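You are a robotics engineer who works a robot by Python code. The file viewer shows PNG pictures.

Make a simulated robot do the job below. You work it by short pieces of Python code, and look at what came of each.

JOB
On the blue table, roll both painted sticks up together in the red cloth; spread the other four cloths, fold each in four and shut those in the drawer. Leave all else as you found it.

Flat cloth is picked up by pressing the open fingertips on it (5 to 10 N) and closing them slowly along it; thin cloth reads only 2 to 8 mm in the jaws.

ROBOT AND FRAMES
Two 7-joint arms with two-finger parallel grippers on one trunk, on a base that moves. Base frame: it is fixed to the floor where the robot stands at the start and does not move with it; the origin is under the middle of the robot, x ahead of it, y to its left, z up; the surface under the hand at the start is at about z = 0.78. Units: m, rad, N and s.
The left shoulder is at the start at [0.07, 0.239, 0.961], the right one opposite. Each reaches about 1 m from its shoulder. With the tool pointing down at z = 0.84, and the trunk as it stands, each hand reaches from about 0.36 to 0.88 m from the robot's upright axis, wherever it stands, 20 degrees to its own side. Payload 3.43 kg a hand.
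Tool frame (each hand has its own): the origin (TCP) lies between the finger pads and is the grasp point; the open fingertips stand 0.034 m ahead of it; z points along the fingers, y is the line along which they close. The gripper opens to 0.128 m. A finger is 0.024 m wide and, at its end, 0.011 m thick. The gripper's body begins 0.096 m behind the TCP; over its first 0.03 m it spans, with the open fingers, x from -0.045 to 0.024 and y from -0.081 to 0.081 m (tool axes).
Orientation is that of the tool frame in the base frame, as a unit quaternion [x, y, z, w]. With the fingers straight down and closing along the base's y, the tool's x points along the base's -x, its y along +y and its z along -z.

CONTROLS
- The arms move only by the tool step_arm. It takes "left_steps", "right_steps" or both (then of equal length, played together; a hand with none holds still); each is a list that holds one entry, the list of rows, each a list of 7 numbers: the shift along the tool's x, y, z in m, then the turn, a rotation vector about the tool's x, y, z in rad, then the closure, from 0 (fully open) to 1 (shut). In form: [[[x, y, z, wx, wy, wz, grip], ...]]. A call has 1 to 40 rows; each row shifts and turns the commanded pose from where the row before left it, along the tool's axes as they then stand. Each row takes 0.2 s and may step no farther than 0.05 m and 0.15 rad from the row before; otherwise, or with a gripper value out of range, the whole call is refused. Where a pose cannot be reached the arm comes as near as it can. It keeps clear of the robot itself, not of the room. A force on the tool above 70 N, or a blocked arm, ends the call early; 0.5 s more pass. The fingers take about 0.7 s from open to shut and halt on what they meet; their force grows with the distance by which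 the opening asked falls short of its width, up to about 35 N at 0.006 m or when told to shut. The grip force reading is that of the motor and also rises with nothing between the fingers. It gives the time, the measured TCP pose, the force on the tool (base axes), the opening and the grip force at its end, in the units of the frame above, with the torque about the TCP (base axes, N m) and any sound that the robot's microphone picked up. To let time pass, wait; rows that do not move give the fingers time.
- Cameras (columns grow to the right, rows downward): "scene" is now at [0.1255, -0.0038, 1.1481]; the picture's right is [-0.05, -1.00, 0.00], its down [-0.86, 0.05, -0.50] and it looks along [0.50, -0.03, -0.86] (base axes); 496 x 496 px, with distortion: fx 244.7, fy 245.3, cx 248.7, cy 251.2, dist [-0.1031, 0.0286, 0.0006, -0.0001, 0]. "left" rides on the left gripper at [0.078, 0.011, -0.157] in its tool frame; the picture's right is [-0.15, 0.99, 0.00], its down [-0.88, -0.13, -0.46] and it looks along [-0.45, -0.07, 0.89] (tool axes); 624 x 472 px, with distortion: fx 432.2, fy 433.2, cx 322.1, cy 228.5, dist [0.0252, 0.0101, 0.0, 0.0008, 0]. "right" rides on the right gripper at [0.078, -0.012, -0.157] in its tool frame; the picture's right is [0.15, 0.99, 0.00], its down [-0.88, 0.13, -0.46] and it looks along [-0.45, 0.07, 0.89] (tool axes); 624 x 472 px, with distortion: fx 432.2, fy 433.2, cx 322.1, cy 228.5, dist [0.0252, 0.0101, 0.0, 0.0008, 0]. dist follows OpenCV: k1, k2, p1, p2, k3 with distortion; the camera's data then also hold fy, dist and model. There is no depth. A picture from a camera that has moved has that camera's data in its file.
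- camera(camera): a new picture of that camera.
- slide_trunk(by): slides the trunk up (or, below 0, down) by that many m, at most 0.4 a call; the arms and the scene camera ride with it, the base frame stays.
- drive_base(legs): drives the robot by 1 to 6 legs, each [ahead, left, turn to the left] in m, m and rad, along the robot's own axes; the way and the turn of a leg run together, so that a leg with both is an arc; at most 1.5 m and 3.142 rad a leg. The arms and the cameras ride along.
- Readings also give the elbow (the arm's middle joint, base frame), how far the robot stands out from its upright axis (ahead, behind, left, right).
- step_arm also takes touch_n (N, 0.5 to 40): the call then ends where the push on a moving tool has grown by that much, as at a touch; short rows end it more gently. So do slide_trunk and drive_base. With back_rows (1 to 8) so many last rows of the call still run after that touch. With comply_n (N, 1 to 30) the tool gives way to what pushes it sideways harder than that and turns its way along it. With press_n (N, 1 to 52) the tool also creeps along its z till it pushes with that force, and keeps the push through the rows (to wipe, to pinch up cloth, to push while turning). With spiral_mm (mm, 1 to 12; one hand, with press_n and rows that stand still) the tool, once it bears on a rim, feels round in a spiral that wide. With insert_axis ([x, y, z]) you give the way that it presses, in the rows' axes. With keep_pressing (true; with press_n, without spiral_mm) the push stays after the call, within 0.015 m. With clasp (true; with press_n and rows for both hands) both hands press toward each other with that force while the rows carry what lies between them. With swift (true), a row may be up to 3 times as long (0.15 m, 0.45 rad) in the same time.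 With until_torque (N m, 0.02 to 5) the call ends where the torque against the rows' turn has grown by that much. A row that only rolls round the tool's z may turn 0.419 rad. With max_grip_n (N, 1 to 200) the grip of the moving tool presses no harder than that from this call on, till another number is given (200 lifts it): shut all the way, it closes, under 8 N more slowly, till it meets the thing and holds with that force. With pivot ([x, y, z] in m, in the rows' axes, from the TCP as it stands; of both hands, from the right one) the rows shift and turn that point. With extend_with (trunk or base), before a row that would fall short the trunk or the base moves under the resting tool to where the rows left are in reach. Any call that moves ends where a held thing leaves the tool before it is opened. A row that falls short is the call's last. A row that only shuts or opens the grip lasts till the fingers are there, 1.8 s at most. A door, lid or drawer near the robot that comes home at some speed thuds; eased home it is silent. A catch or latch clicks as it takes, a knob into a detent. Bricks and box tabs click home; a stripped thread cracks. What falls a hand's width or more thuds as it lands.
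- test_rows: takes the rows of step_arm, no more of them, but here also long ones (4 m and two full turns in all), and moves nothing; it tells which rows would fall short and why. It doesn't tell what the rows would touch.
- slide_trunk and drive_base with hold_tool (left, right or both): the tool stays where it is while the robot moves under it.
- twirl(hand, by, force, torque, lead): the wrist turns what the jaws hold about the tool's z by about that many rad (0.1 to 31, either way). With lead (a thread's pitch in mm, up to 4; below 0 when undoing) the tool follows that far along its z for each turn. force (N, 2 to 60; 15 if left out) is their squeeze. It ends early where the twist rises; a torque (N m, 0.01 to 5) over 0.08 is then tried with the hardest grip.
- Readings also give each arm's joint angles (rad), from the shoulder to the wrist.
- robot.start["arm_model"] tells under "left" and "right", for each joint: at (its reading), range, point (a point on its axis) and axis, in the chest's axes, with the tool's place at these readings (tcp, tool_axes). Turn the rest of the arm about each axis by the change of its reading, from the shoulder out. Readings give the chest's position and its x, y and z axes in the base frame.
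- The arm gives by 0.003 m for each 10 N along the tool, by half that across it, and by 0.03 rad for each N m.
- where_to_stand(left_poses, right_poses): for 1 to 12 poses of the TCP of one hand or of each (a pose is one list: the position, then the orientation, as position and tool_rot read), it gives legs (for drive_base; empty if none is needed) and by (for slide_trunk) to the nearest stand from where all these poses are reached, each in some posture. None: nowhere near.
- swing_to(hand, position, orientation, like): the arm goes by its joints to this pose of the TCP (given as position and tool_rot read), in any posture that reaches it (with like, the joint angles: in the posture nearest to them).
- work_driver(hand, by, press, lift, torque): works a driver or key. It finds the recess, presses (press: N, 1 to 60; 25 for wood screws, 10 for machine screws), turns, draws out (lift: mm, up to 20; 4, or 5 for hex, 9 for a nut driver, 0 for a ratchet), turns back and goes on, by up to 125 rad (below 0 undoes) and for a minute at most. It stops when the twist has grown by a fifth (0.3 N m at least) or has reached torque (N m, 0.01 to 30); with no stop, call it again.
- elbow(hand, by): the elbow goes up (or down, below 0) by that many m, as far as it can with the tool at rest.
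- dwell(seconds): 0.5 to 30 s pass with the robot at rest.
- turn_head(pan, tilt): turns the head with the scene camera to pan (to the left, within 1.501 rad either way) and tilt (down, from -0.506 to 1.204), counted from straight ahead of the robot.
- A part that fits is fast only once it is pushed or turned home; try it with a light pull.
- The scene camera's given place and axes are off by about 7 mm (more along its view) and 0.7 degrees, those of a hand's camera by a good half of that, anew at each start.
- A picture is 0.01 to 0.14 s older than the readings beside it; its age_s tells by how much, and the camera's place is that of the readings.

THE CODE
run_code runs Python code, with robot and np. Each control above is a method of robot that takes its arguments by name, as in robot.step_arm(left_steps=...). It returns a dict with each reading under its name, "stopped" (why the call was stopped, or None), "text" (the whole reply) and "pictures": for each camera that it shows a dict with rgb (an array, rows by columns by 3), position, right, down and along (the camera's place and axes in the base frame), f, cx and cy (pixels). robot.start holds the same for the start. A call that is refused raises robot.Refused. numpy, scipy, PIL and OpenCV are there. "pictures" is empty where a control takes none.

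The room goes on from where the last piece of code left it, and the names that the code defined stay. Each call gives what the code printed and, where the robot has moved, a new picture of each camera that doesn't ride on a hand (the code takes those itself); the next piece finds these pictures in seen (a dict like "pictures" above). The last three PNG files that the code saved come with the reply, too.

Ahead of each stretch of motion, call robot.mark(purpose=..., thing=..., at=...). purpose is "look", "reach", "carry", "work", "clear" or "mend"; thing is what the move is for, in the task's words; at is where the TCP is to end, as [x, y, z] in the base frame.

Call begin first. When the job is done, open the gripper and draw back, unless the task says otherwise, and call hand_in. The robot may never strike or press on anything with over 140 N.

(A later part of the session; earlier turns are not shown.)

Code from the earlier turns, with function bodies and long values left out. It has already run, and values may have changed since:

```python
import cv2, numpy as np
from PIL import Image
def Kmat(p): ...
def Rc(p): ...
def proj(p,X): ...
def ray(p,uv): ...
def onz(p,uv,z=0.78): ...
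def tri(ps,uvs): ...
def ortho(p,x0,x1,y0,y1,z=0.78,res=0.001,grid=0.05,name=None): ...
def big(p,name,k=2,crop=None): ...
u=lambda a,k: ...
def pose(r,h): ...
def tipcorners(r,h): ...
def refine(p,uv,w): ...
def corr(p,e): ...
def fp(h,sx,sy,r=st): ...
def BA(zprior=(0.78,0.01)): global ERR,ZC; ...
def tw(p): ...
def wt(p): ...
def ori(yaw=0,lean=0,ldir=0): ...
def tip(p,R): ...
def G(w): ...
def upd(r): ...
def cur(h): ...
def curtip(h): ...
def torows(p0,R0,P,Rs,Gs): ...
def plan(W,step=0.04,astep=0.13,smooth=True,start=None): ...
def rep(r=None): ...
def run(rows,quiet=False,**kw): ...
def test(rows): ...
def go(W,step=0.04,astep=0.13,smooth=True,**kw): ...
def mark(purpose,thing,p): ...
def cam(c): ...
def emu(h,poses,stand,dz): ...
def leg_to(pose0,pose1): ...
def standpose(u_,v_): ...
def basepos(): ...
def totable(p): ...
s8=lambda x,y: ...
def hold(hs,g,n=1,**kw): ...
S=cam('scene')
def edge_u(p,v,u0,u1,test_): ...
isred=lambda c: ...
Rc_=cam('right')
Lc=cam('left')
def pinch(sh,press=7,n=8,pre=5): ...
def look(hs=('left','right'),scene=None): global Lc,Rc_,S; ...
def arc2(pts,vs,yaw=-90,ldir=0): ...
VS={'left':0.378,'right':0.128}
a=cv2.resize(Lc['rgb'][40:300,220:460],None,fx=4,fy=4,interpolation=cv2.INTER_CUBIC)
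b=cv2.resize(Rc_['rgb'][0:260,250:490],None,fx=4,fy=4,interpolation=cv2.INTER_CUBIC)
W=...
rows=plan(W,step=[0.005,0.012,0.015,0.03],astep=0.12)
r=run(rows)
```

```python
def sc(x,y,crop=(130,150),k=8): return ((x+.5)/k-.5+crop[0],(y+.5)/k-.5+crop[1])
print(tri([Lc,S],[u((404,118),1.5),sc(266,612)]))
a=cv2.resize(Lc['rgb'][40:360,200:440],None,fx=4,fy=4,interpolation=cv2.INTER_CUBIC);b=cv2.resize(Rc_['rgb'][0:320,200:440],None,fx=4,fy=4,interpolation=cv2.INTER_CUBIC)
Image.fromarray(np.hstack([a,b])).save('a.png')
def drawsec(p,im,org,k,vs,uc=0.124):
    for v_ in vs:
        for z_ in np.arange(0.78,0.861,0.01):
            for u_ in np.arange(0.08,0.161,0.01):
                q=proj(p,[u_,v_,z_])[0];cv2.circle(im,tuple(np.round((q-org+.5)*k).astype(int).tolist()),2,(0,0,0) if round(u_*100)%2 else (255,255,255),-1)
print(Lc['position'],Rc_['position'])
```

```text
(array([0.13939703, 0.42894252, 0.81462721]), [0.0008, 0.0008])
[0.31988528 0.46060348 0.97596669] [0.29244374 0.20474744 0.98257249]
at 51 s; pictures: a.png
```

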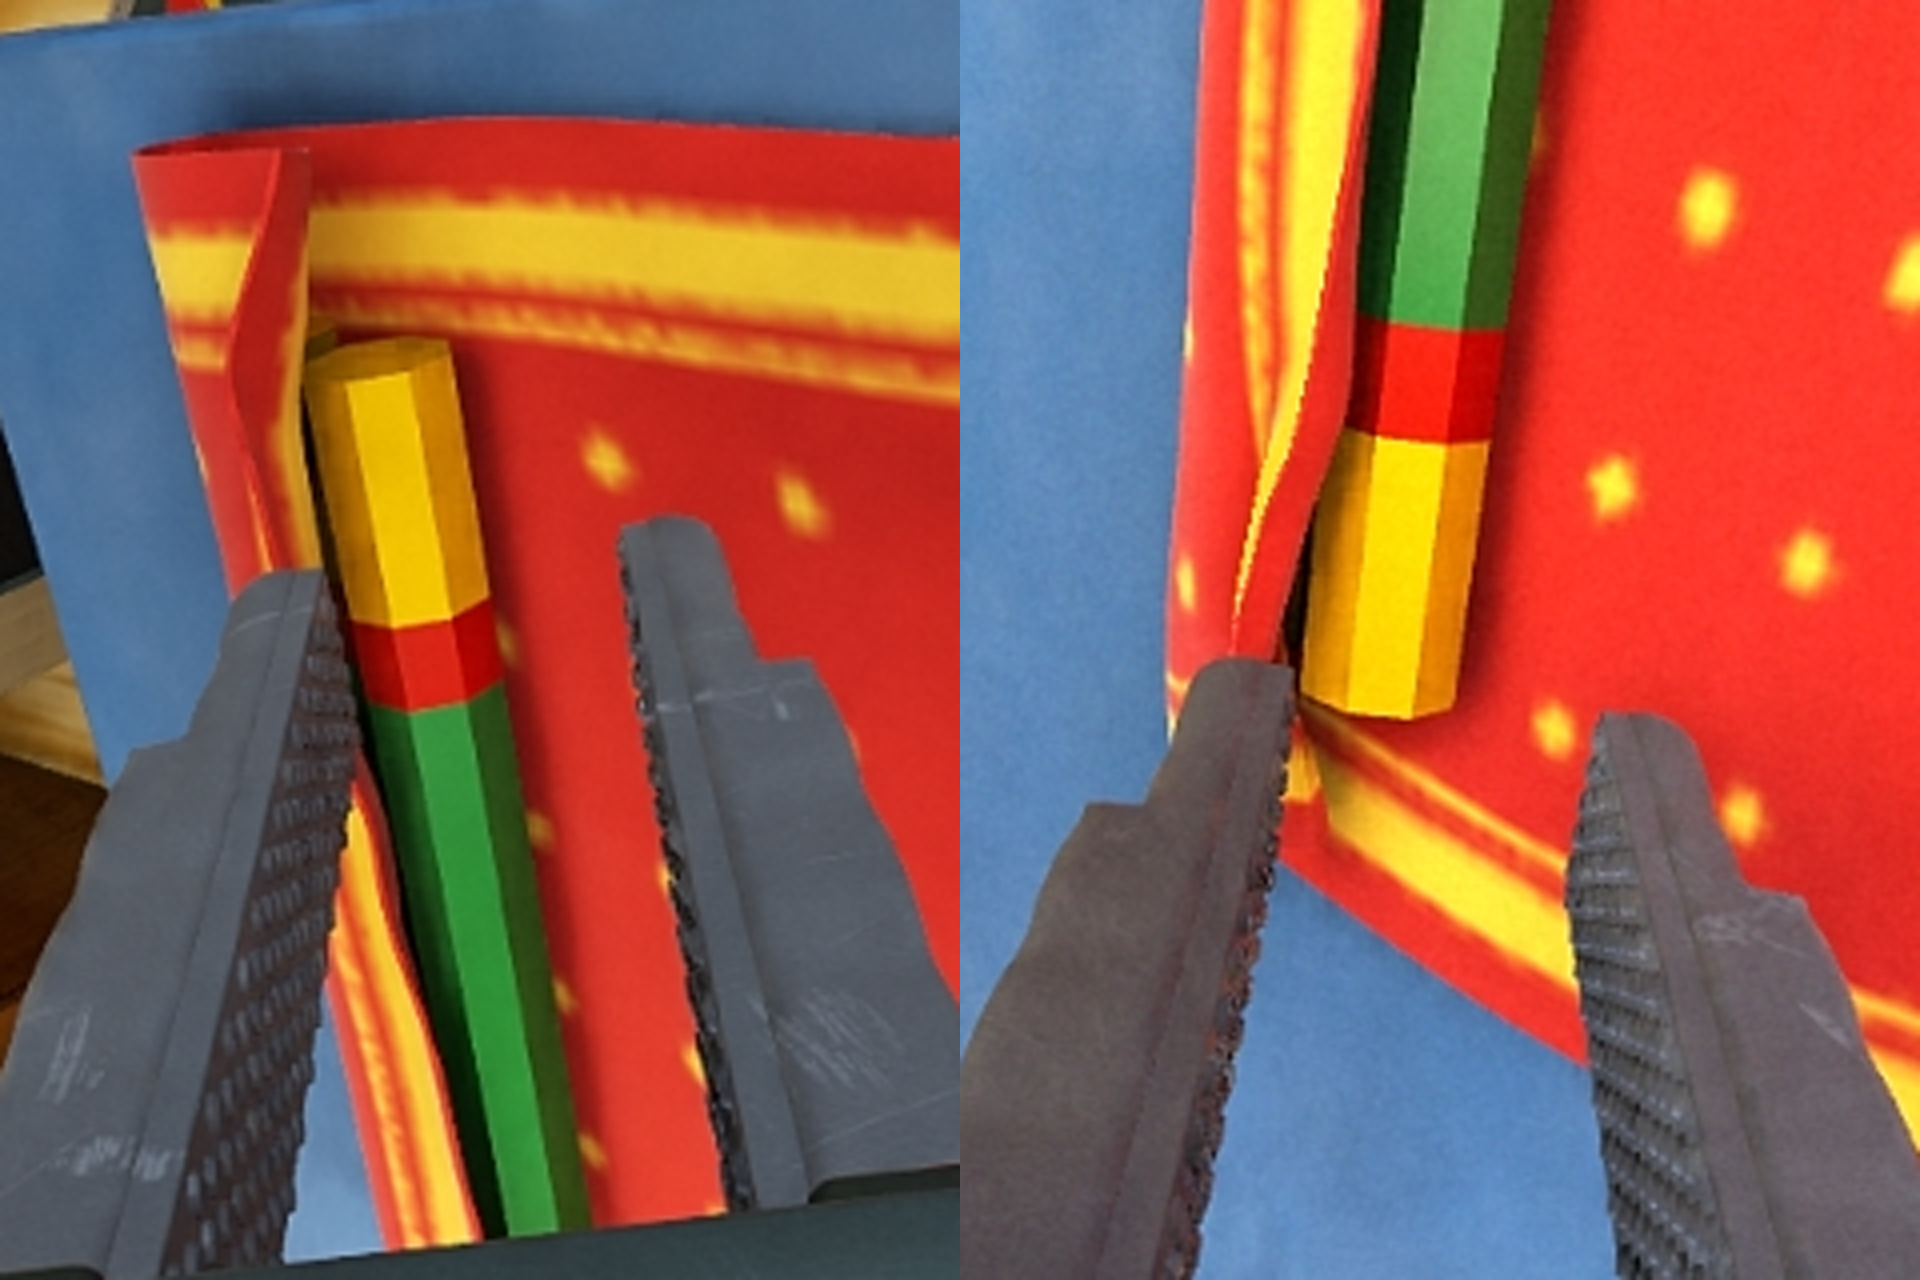

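```python
def safe(W,step=0.04,astep=0.13,smooth=True,**kw):
    rows=plan(W,step,astep,smooth);t=test(rows)
    if 'every row is in reach' not in t: print('NOT RUN:',t);return None
    r=run(rows,quiet=True,**kw);rep(r)
    ex=[l for l in r['text'].split('\n') if not l.startswith(('left_','right_','clock','trunk travel','robot x','stands out','chest','head pan','left joints','right joints'))]
    print('t=%.1f'%r['clock'],*ex);return r
VS={'left':0.372,'right':0.132}
W={h:[([0.150,VS[h],0.852],ori(-90,12,0),None),([0.130,VS[h],0.842],ori(-90),None),([0.132,VS[h],0.8115],None,None),([0.172,VS[h],0.811],None,None),([0.182,VS[h],0.806],None,None),([0.183,VS[h],0.792],None,None)] for h in VS}
mark('mend','red cloth',[0.183,0.132,0.792])
r=safe(W,step=[0.02,0.015,0.012,0.01,0.006,0.006],astep=0.12);look(scene=(130,150,330,290,8))
```

```text
l tip [0.1832 0.3724 0.7917] z [ 0. -0. -1.] y [ 1.   -0.01  0.  ] F [-0.3 -0.1  1.3] open 0.0345 gf 0.1
r tip [0.1839 0.1322 0.7922] z [ 0.  0. -1.] y [1. 0. 0.] F [ 0.3 -0.8  0.3] open 0.037 gf 0.0
t=55.0
at 55 s; pictures: scene, h.png, s.png
```

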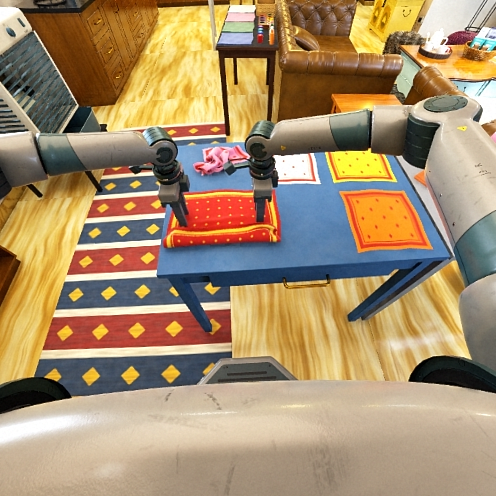

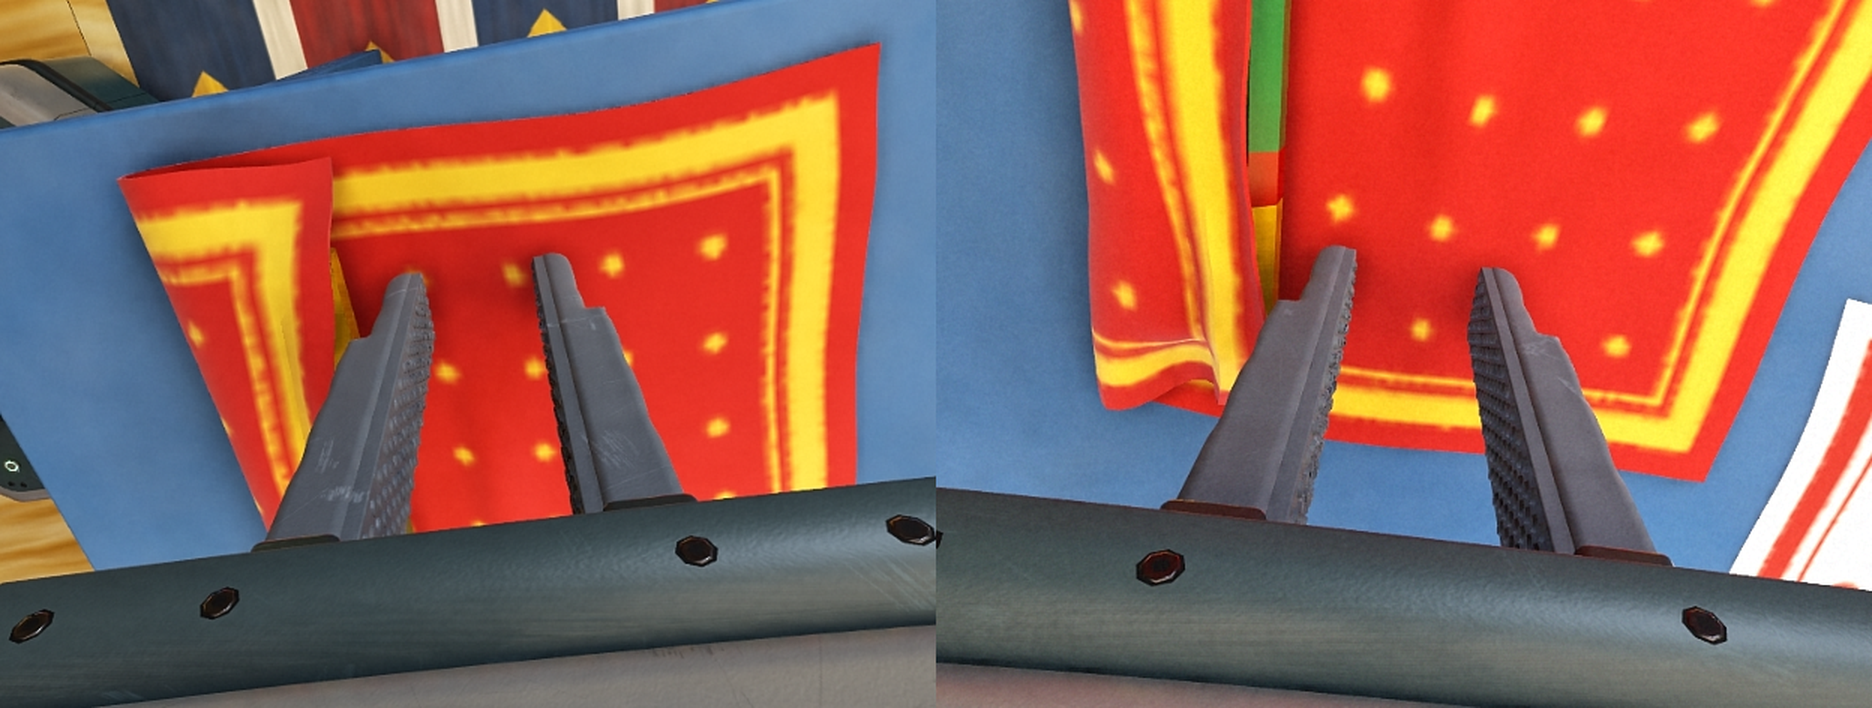

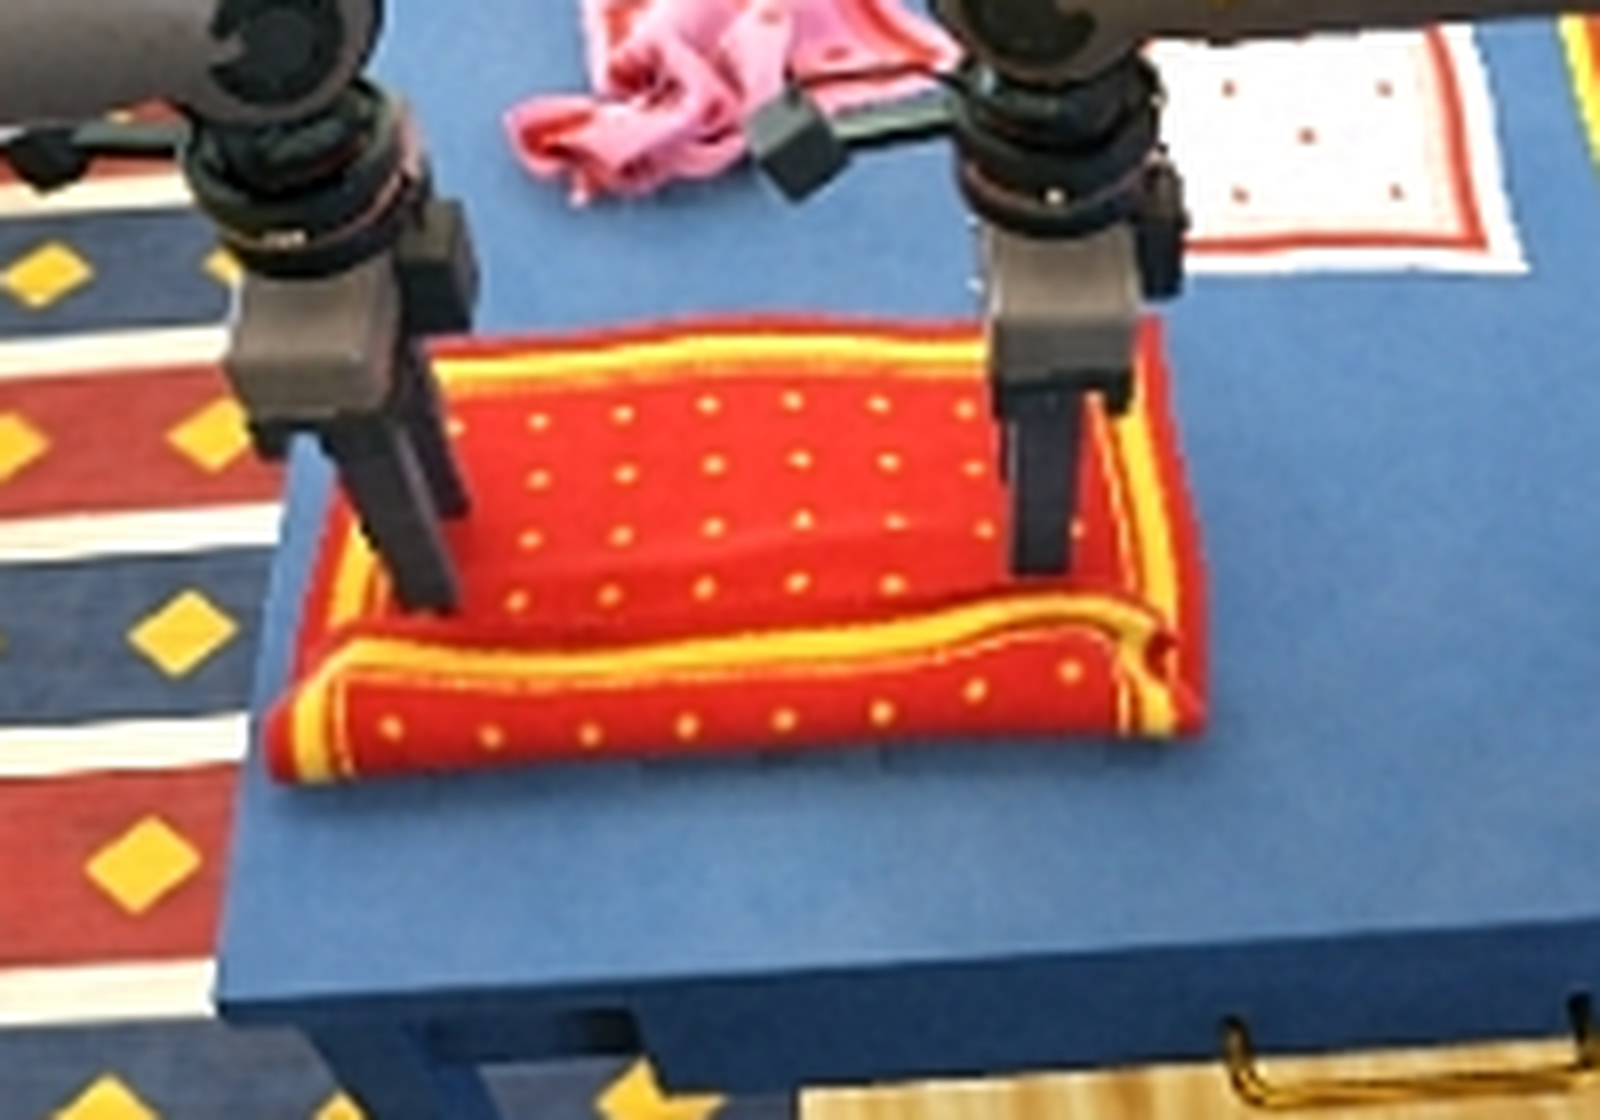

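```python
for v_,p_ in((0.37,Lc),(0.16,Rc_)): print(v_,edge_u(p_,v_,0.326,0.28,isred))
print(onz(Rc_,[u((1847-936,299),1.5)]))
eL,eR=0.3175,0.3175
VS={'left':0.372,'right':0.162}
E={'left':eL,'right':eR};w=0.032
W={h:[([0.20,(VS[h]+curtip(h)[1])/2,0.815],None,None),([E[h]-w/2-0.01,VS[h],0.815],None,G(w)),([E[h]-w/2,VS[h],0.80],None,None),([E[h]-w/2,VS[h],0.786],None,None)] for h in VS}
mark('reach','red cloth',[0.30,0.162,0.786])
r=safe(W,step=[0.02,0.03,0.015,0.01]);look()
```

```text
0.37 0.3103
0.16 0.3054
[[0.32493389 0.14540519 0.78      ]]
l tip [0.3018 0.3725 0.7859] z [-0.  0. -1.] y [ 1.   -0.01 -0.  ] F [ 0.2 -0.2  0.5] open 0.0315 gf 0.2
r tip [0.3019 0.1625 0.786 ] z [ 0. -0. -1.] y [1. 0. 0.] F [ 0.1 -0.   0.8] open 0.034 gf 0.0
t=57.3
at 57 s; pictures: scene, h.png
```

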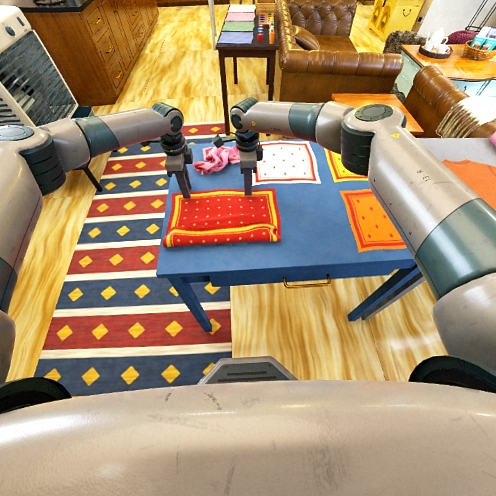

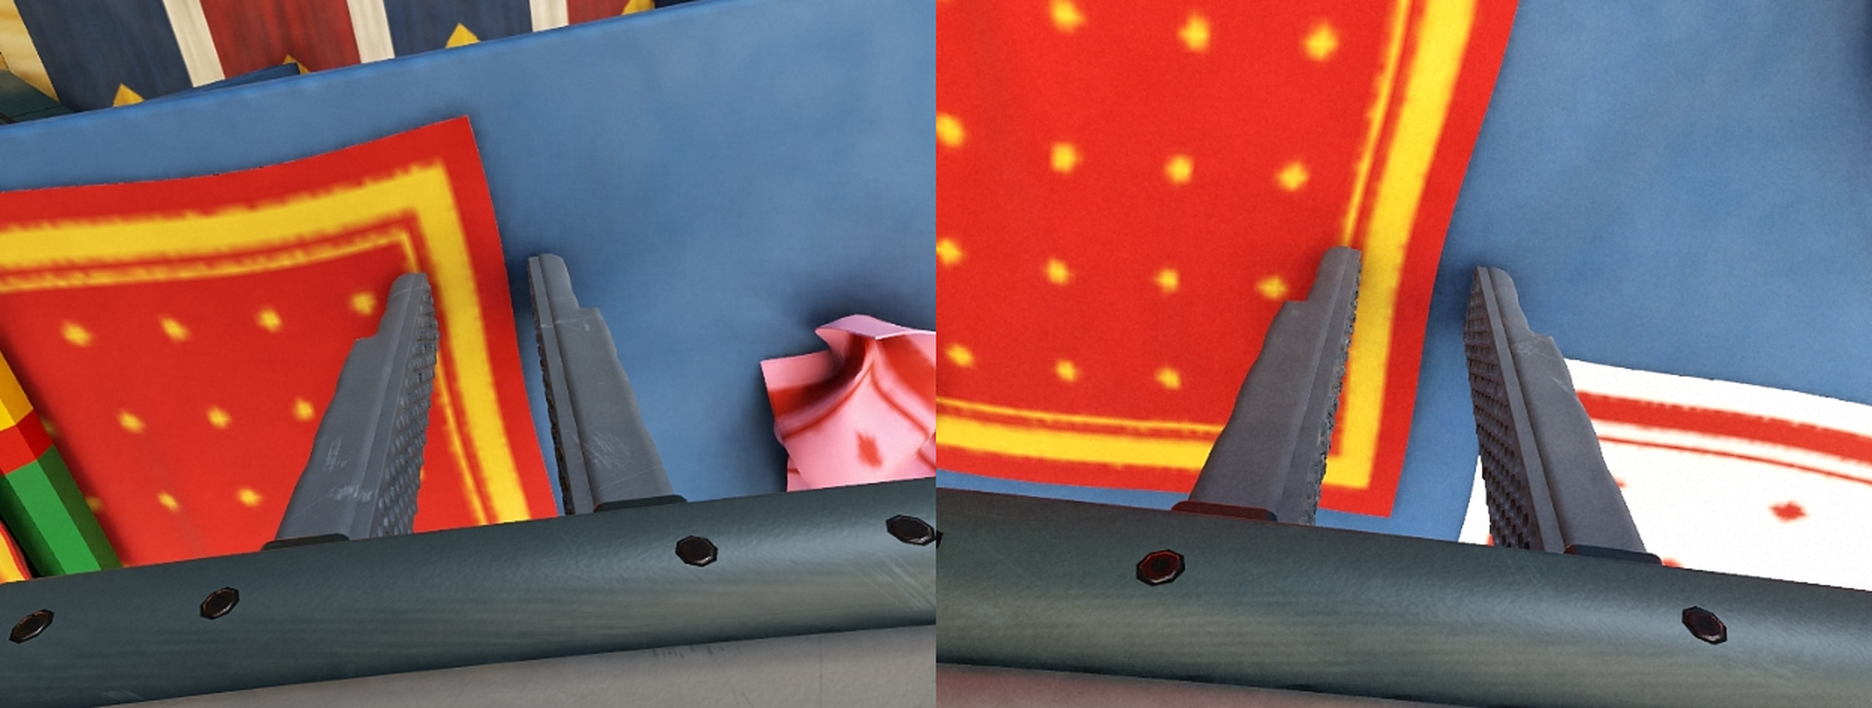

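```python
print(edge_u(Lc,0.372,0.326,0.28,isred),edge_u(Rc_,0.162,0.326,0.28,isred))
mark('work','red cloth',[0.279,0.162,0.78])
r=go({'left':[([0.2965,0.372,0.784],None,None)],'right':[([0.293,0.162,0.784],None,None)]},step=0.01,smooth=False,quiet=True)
r=pinch({'left':[-0.014,0,0],'right':[-0.015,0,0]},pre=4)
look()
```

```text
0.311 0.3064
  t=61.0 left joints allow a turn about the tool's z of: [2.094, -3.665] | right joints allow a turn about the tool's z of: [3.665, -2.269]
l tip [0.2835 0.3714 0.7815] z [ 0.01 -0.   -1.  ] y [ 1.   -0.01  0.01] F [ 2.2 -0.5  6.7] open 0.0067 gf 23.7
r tip [0.2773 0.1622 0.7814] z [ 0.01  0.01 -1.  ] y [1.   0.   0.01] F [2.4 0.  7.1] open 0.0069 gf 22.1
at 61 s; pictures: scene, h.png
```

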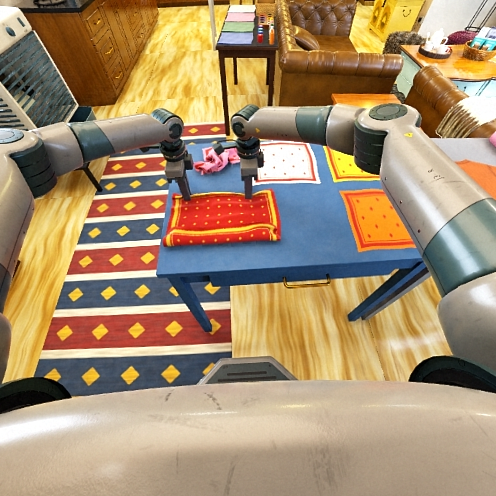

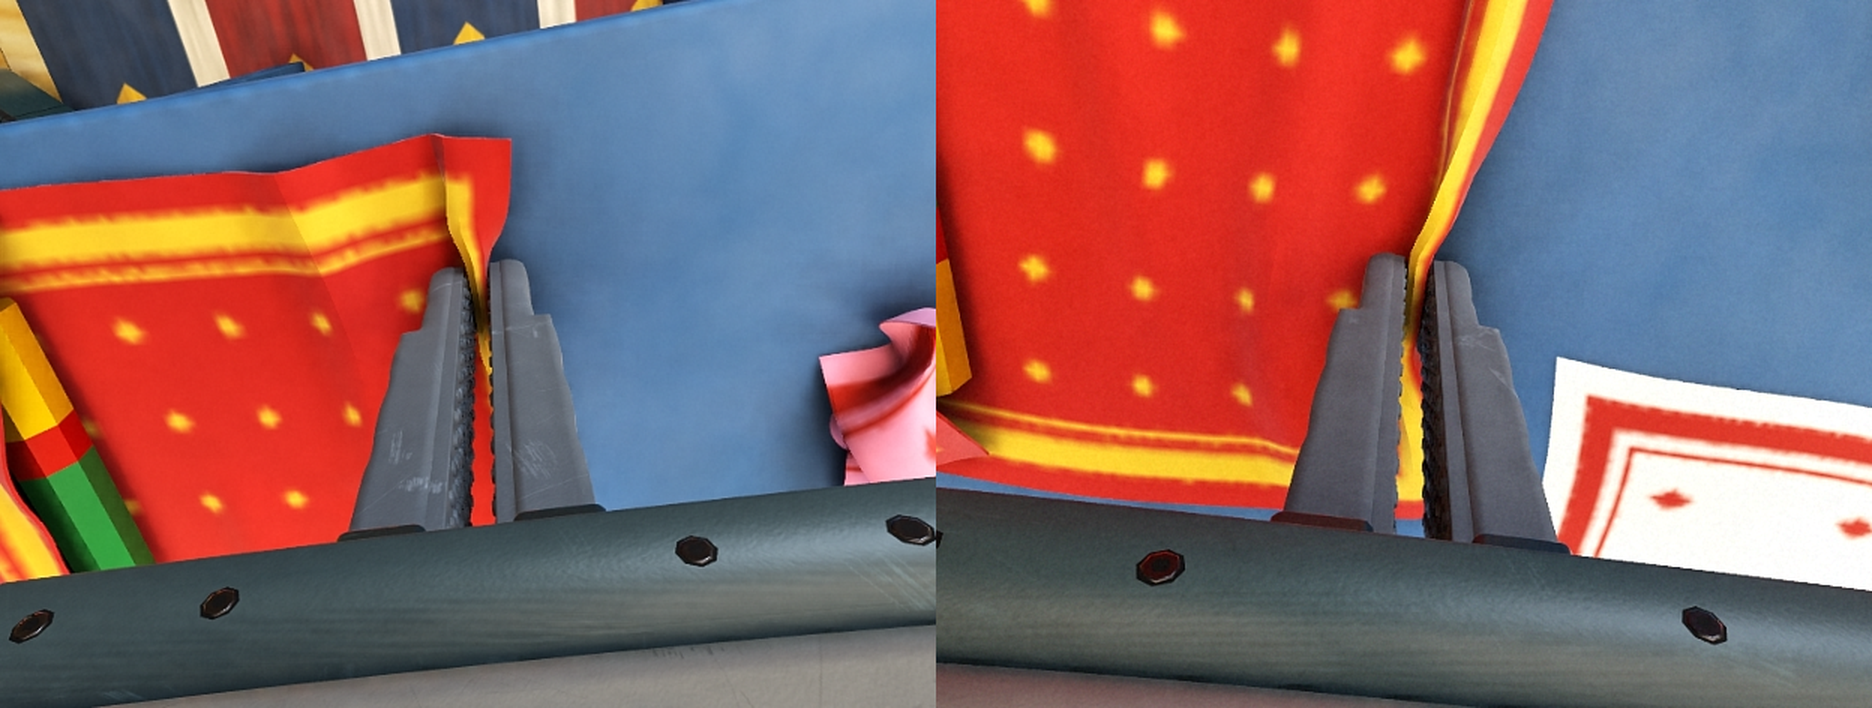

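```python
pts=[(0.276,0.812,2),(0.245,0.868,7),(0.195,0.903,13),(0.145,0.914,18),(0.098,0.905,23),(0.058,0.873,28),(0.040,0.835,32),(0.039,0.802,35)]
W=arc2(pts,VS,ldir=180)
W['right']=[([p_[0]+0.004*(-1+2*i/7),p_[1],p_[2]-0.003*np.sin(np.pi*i/7)],R_,g_) for i,(p_,R_,g_) in enumerate(W['right'])]
W['left']=[([p_[0],p_[1]-0.002,p_[2]],R_,g_) for p_,R_,g_ in W['left']]
mark('work','red cloth',[0.043,0.162,0.802])
r=safe(W,step=[0.014,0.02,0.022,0.022,0.022,0.02,0.016,0.012]);look(scene=(130,150,330,290,8))
```

```text
l tip [0.0386 0.3692 0.7996] z [ 0.57  0.   -0.82] y [0.82 0.   0.57] F [ 0.4 -0.4  1.7] open 0.0023 gf 35.0
r tip [0.0424 0.162  0.8002] z [ 0.57 -0.   -0.82] y [0.82 0.   0.57] F [-0.7 -1.6 -1.3] open 0.0028 gf 7.6
t=66.1
at 66 s; pictures: scene, h.png, s.png
```

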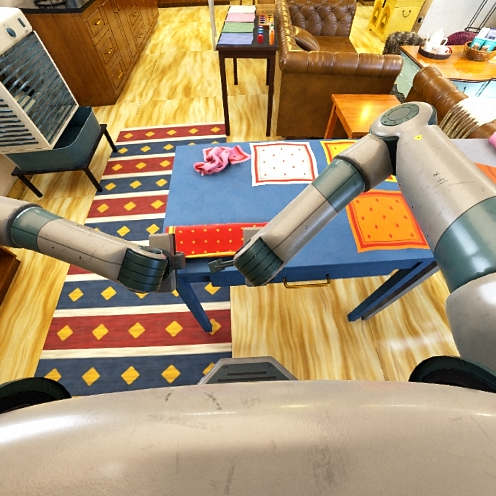

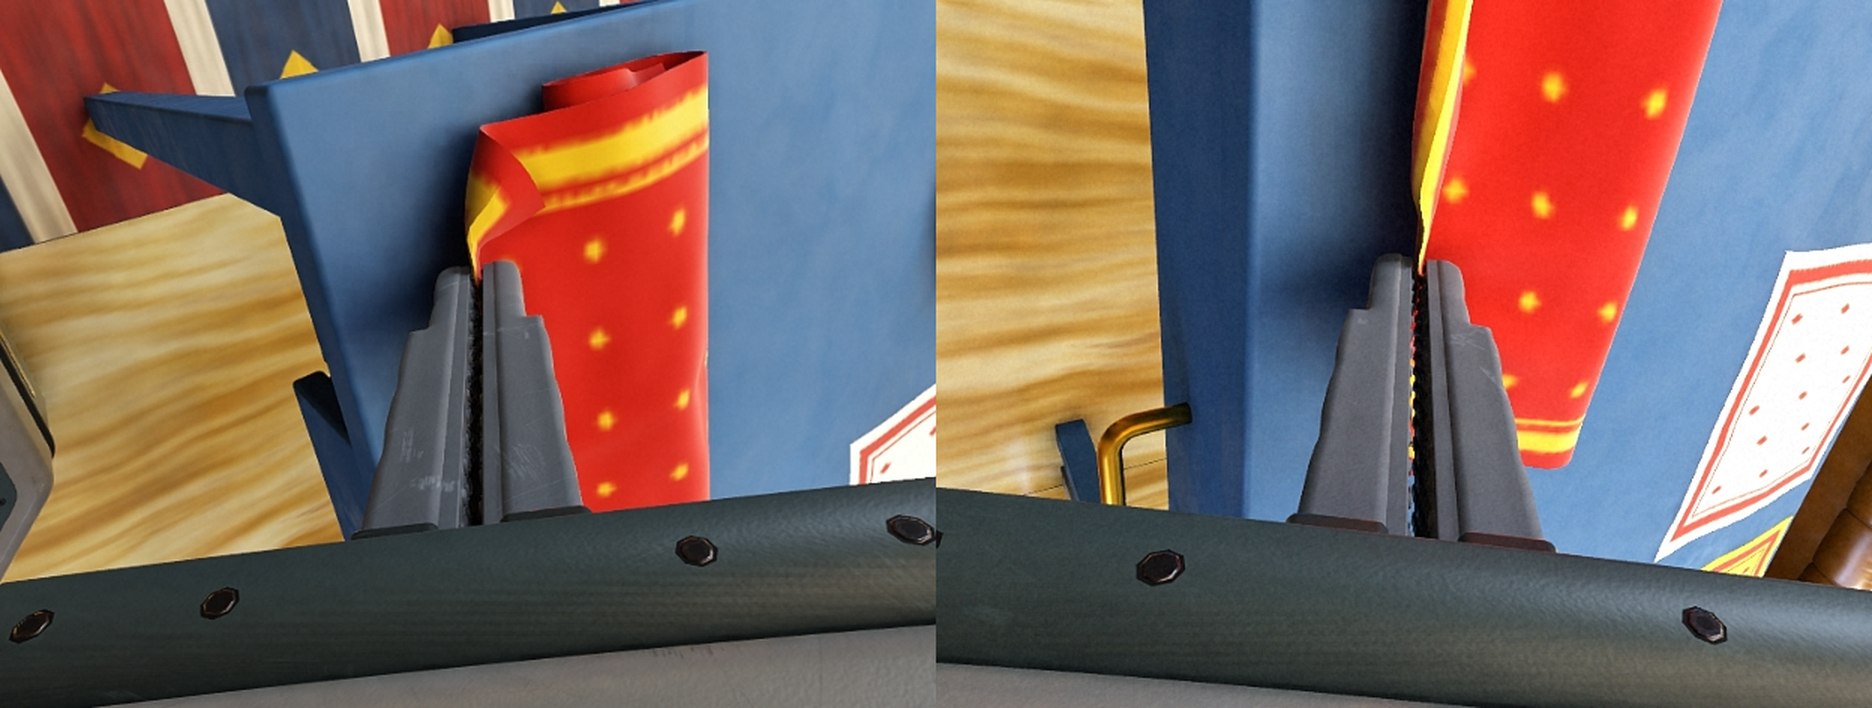

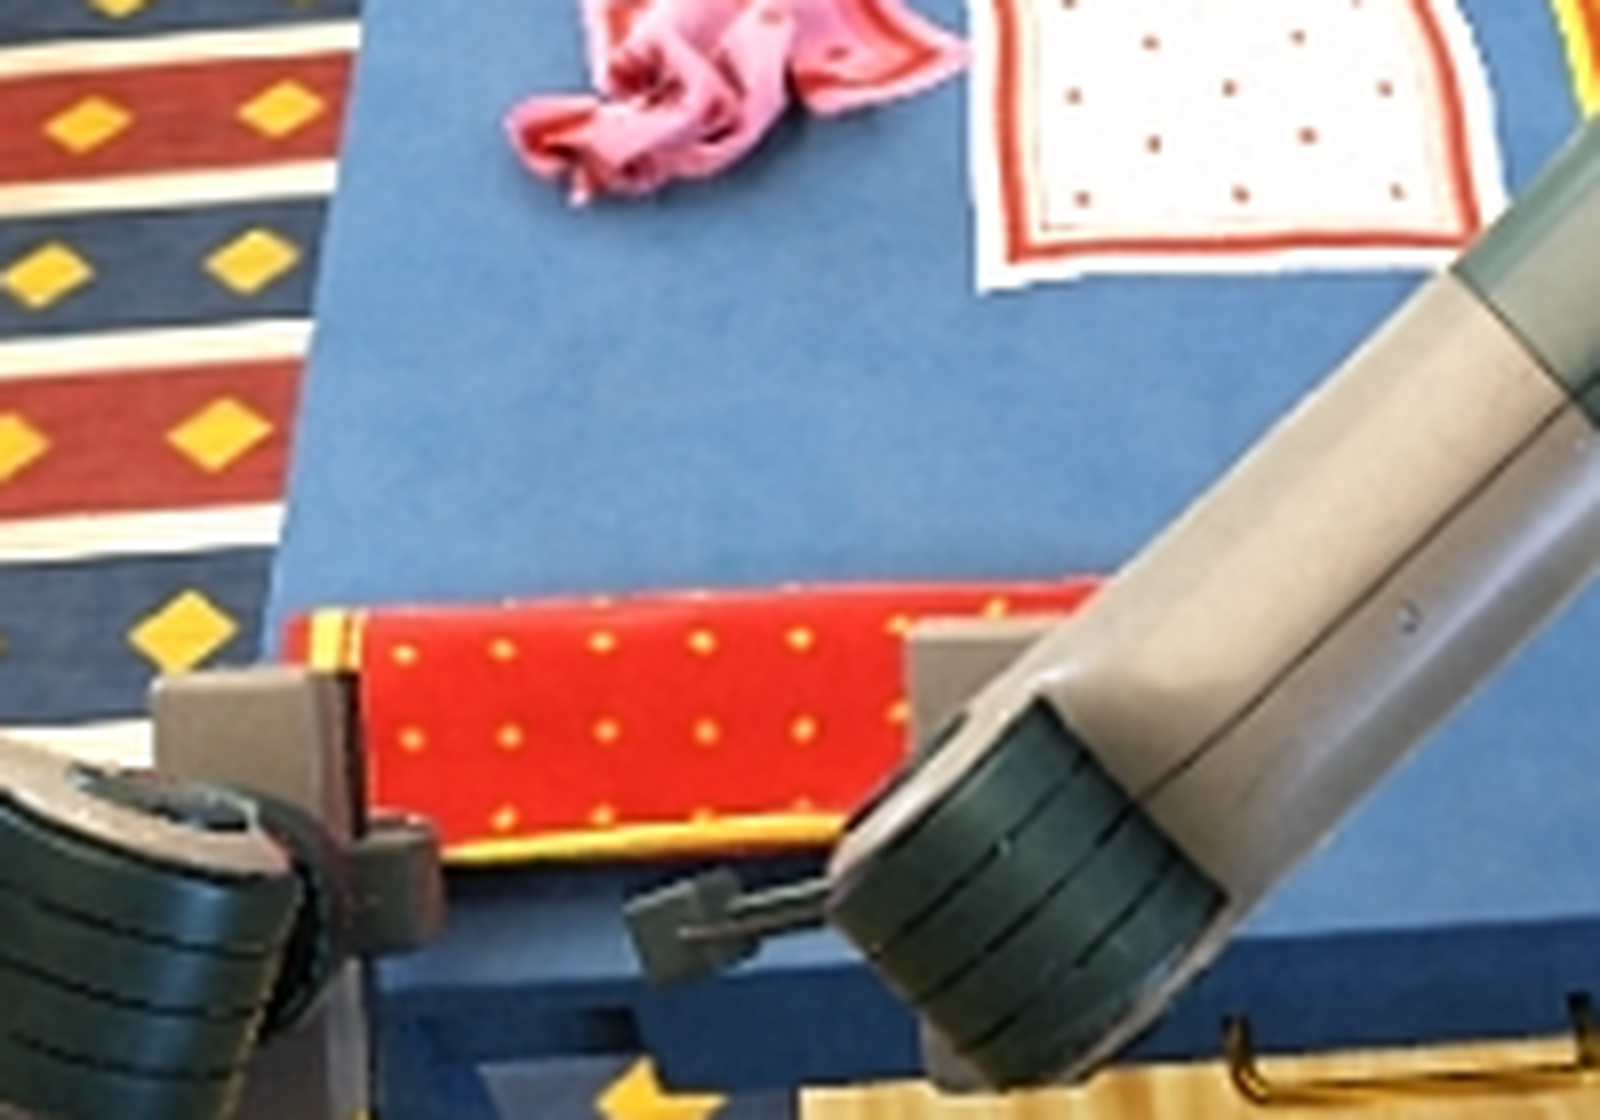

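```python
VS={'left':0.370,'right':0.162};U0={'left':0.039,'right':0.043}
W={h:[([U0[h]+0.011,VS[h],0.806],ori(-90,30,180),G(0.028)),([U0[h]+0.008,VS[h],0.793],ori(-90,8,180),None),([U0[h]+0.002,VS[h],0.7885],ori(-90,0,180),None),([-0.012,VS[h],0.787],None,None),([-0.018,VS[h],0.81],None,None),([0.03,VS[h],0.865],None,G(0.06)),([0.10,VS[h],0.87],None,G(0.10))] for h in VS}
mark('clear','red cloth',[0.10,0.162,0.87])
r=safe(W,step=[0.005,0.008,0.006,0.012,0.015,0.03,0.03],astep=0.12);look(scene=(130,150,330,290,8))
```

```text
l tip [0.0992 0.3707 0.87  ] z [-0. -0. -1.] y [ 1. -0. -0.] F [0.  0.2 0.2] open 0.0996 gf 0.0
r tip [0.0998 0.1619 0.8695] z [ 0.  0. -1.] y [1. 0. 0.] F [-0.6 -0.2  0. ] open 0.0996 gf 0.1
t=71.0
at 71 s; pictures: scene, h.png, s.png
```

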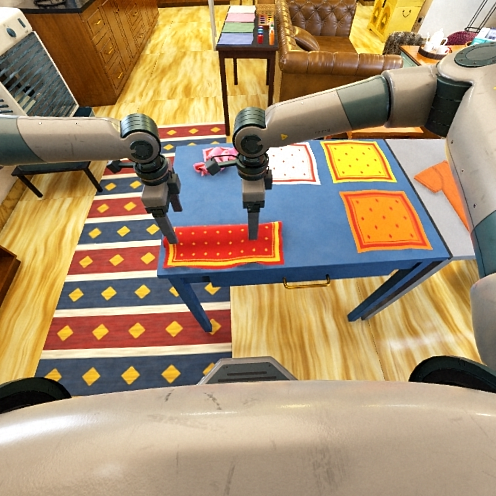

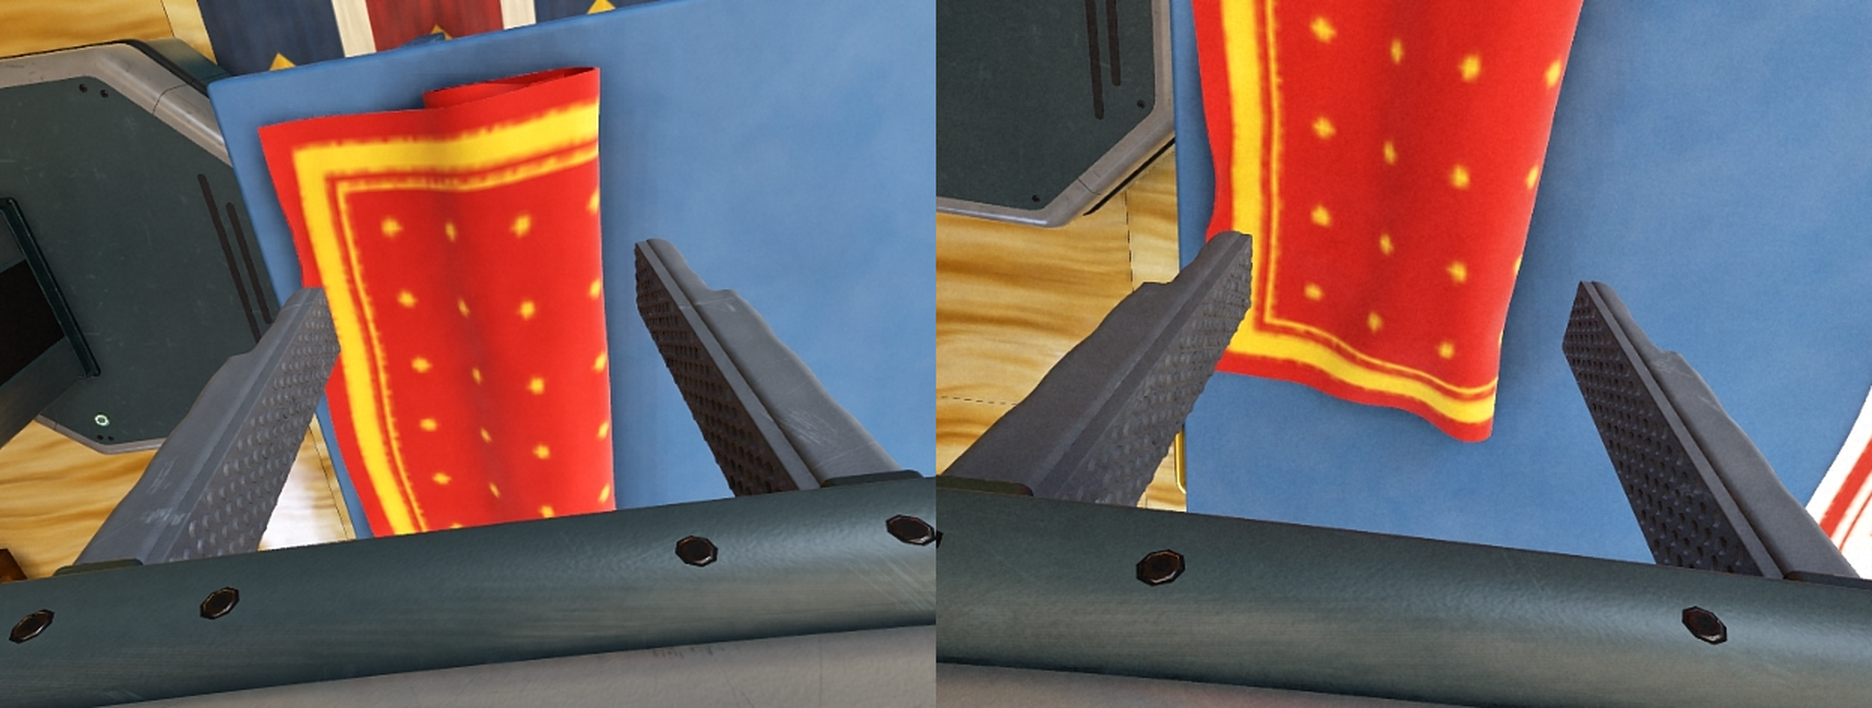

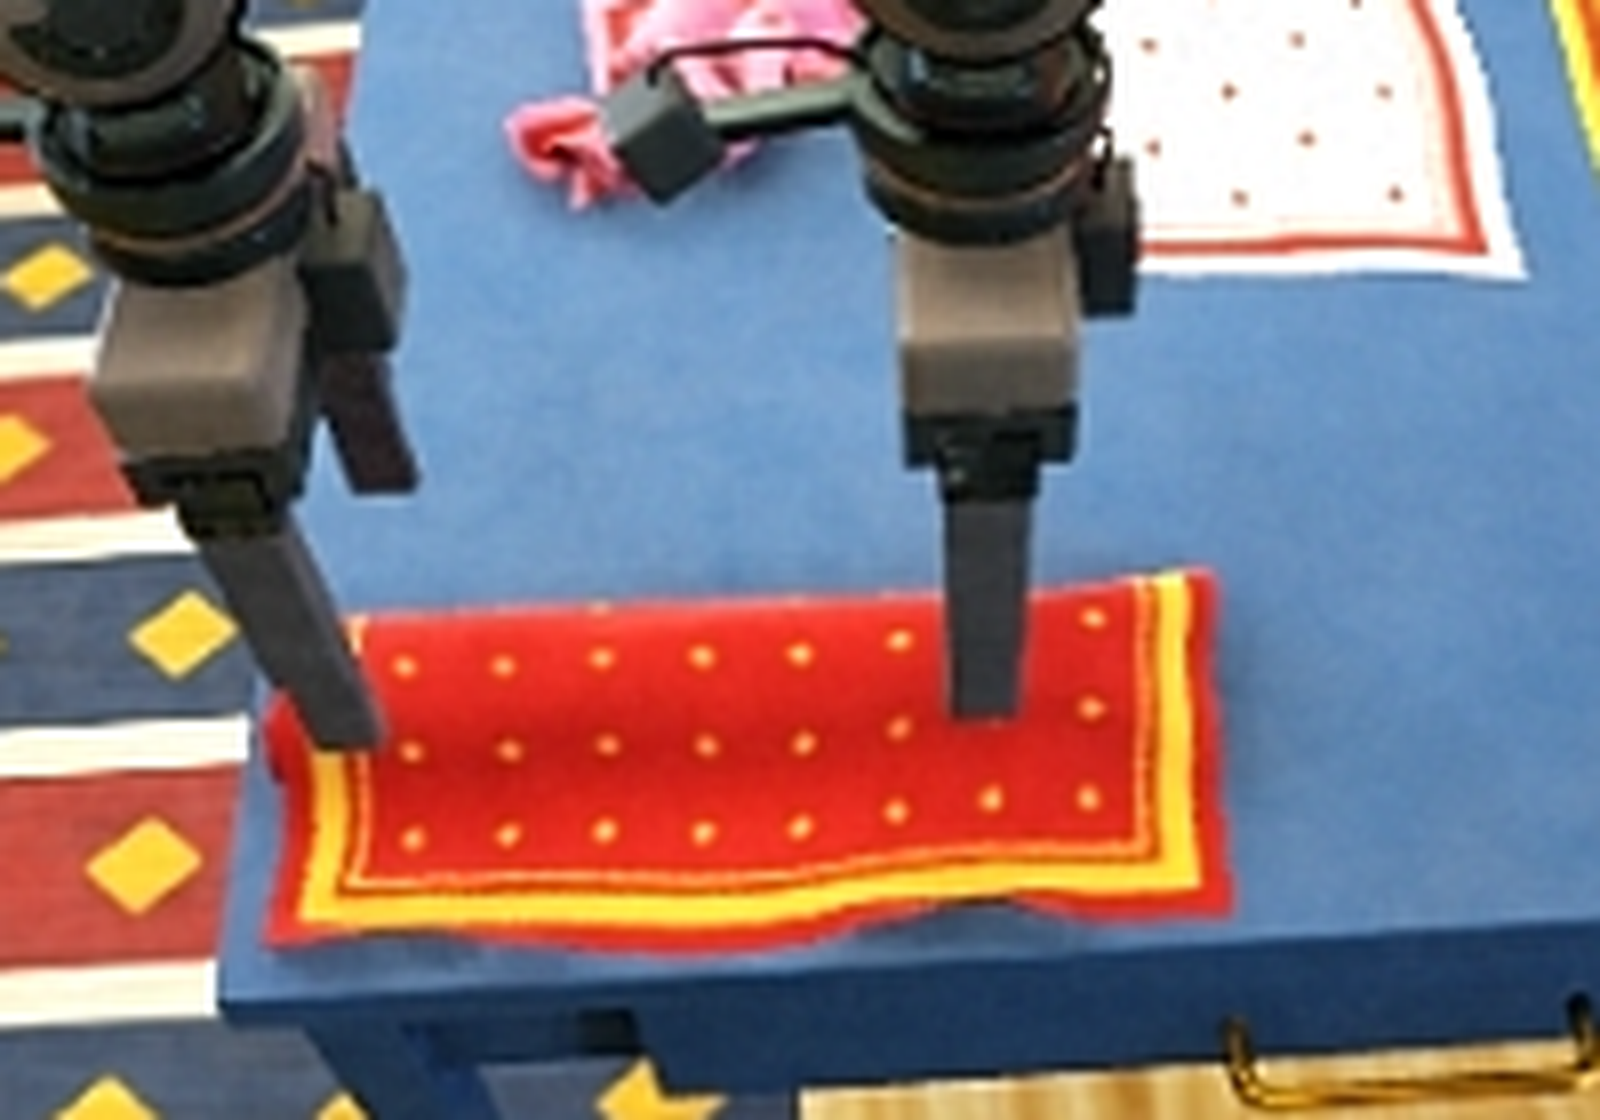

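```python
a=ortho(Lc,-0.03,0.2,0.04,0.47,z=0.797,res=0.0004,grid=0.02);b=ortho(Rc_,-0.03,0.2,0.04,0.47,z=0.797,res=0.0004,grid=0.02)
Image.fromarray(np.vstack([a,b])).save('a.png')
```

```text
at 71 s; pictures: a.png
```

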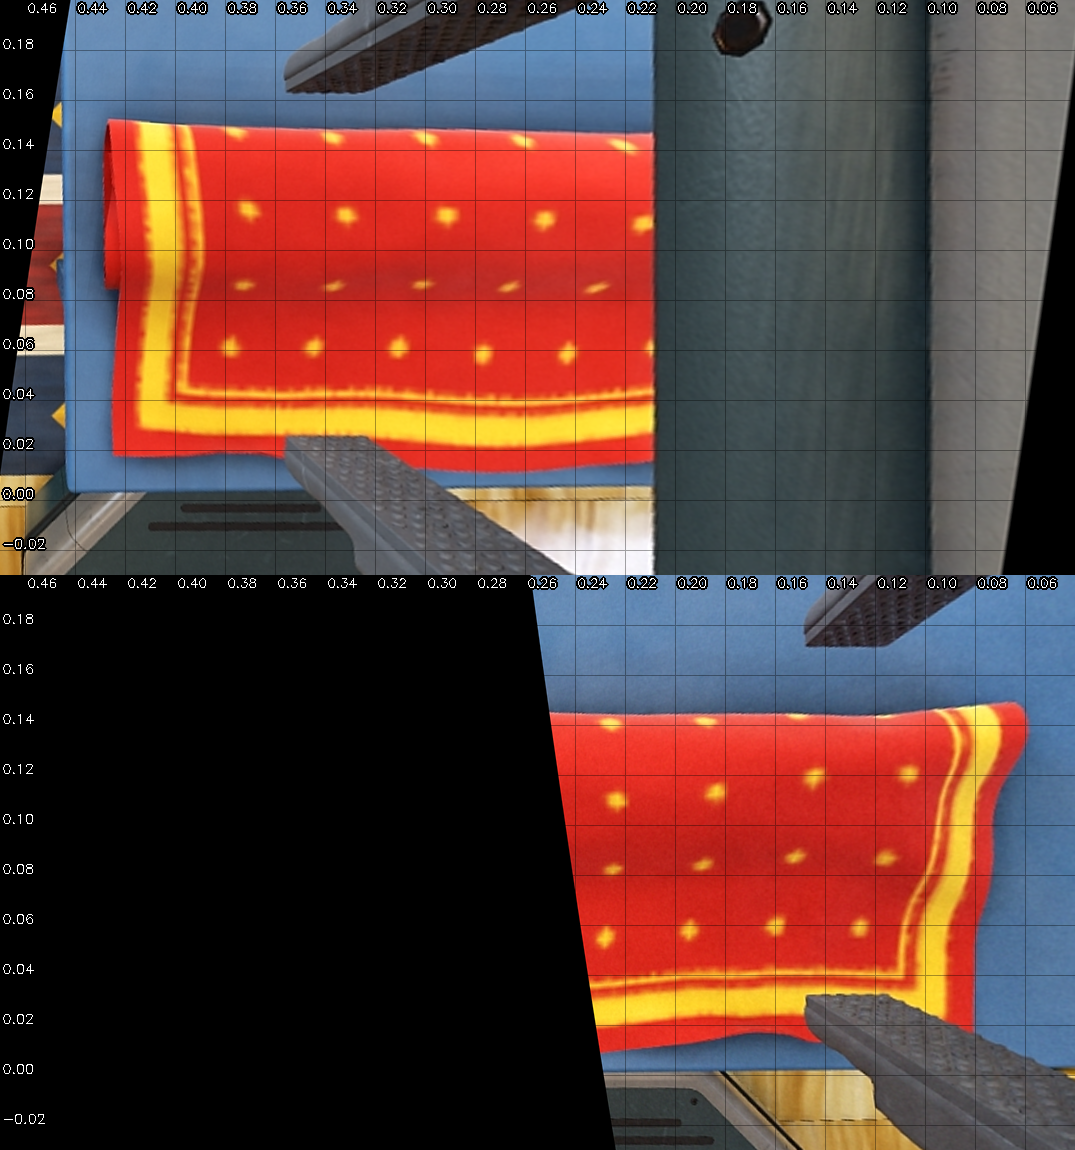

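```python
VS={'left':0.360,'right':0.160};UC={'left':0.120,'right':0.117}
W={h:[([UC[h],VS[h],0.83],None,G(0.088)),([UC[h],VS[h],0.7865],None,None)] for h in VS}
mark('reach','red cloth with both sticks',[0.117,0.16,0.7865])
r=safe(W,step=[0.02,0.013])
r=hold(['left','right'],1.0,max_grip_n=20);rep(r)
look()
```

```text
l tip [0.1206 0.3603 0.7867] z [-0.  0. -1.] y [ 1. -0. -0.] F [ 0.1 -0.   0.4] open 0.0881 gf 0.0
r tip [0.1177 0.1594 0.7867] z [ 0.  0. -1.] y [ 1. -0.  0.] F [-0.3  0.   0.5] open 0.0876 gf 0.0
t=72.9
  t=76.5 left joints allow a turn about the tool's z of: [2.618, -3.316] | right joints allow a turn about the tool's z of: [3.142, -2.793]
l tip [0.1201 0.3603 0.7866] z [-0.  0. -1.] y [ 1.   -0.01 -0.  ] F [-0.7  0.4  0.8] open 0.0276 gf 20.8
r tip [0.1182 0.1597 0.7866] z [ 0.  0. -1.] y [ 1. -0.  0.] F [ 0.8 -0.6  0.5] open 0.0262 gf 17.4
at 77 s; pictures: scene, h.png
```

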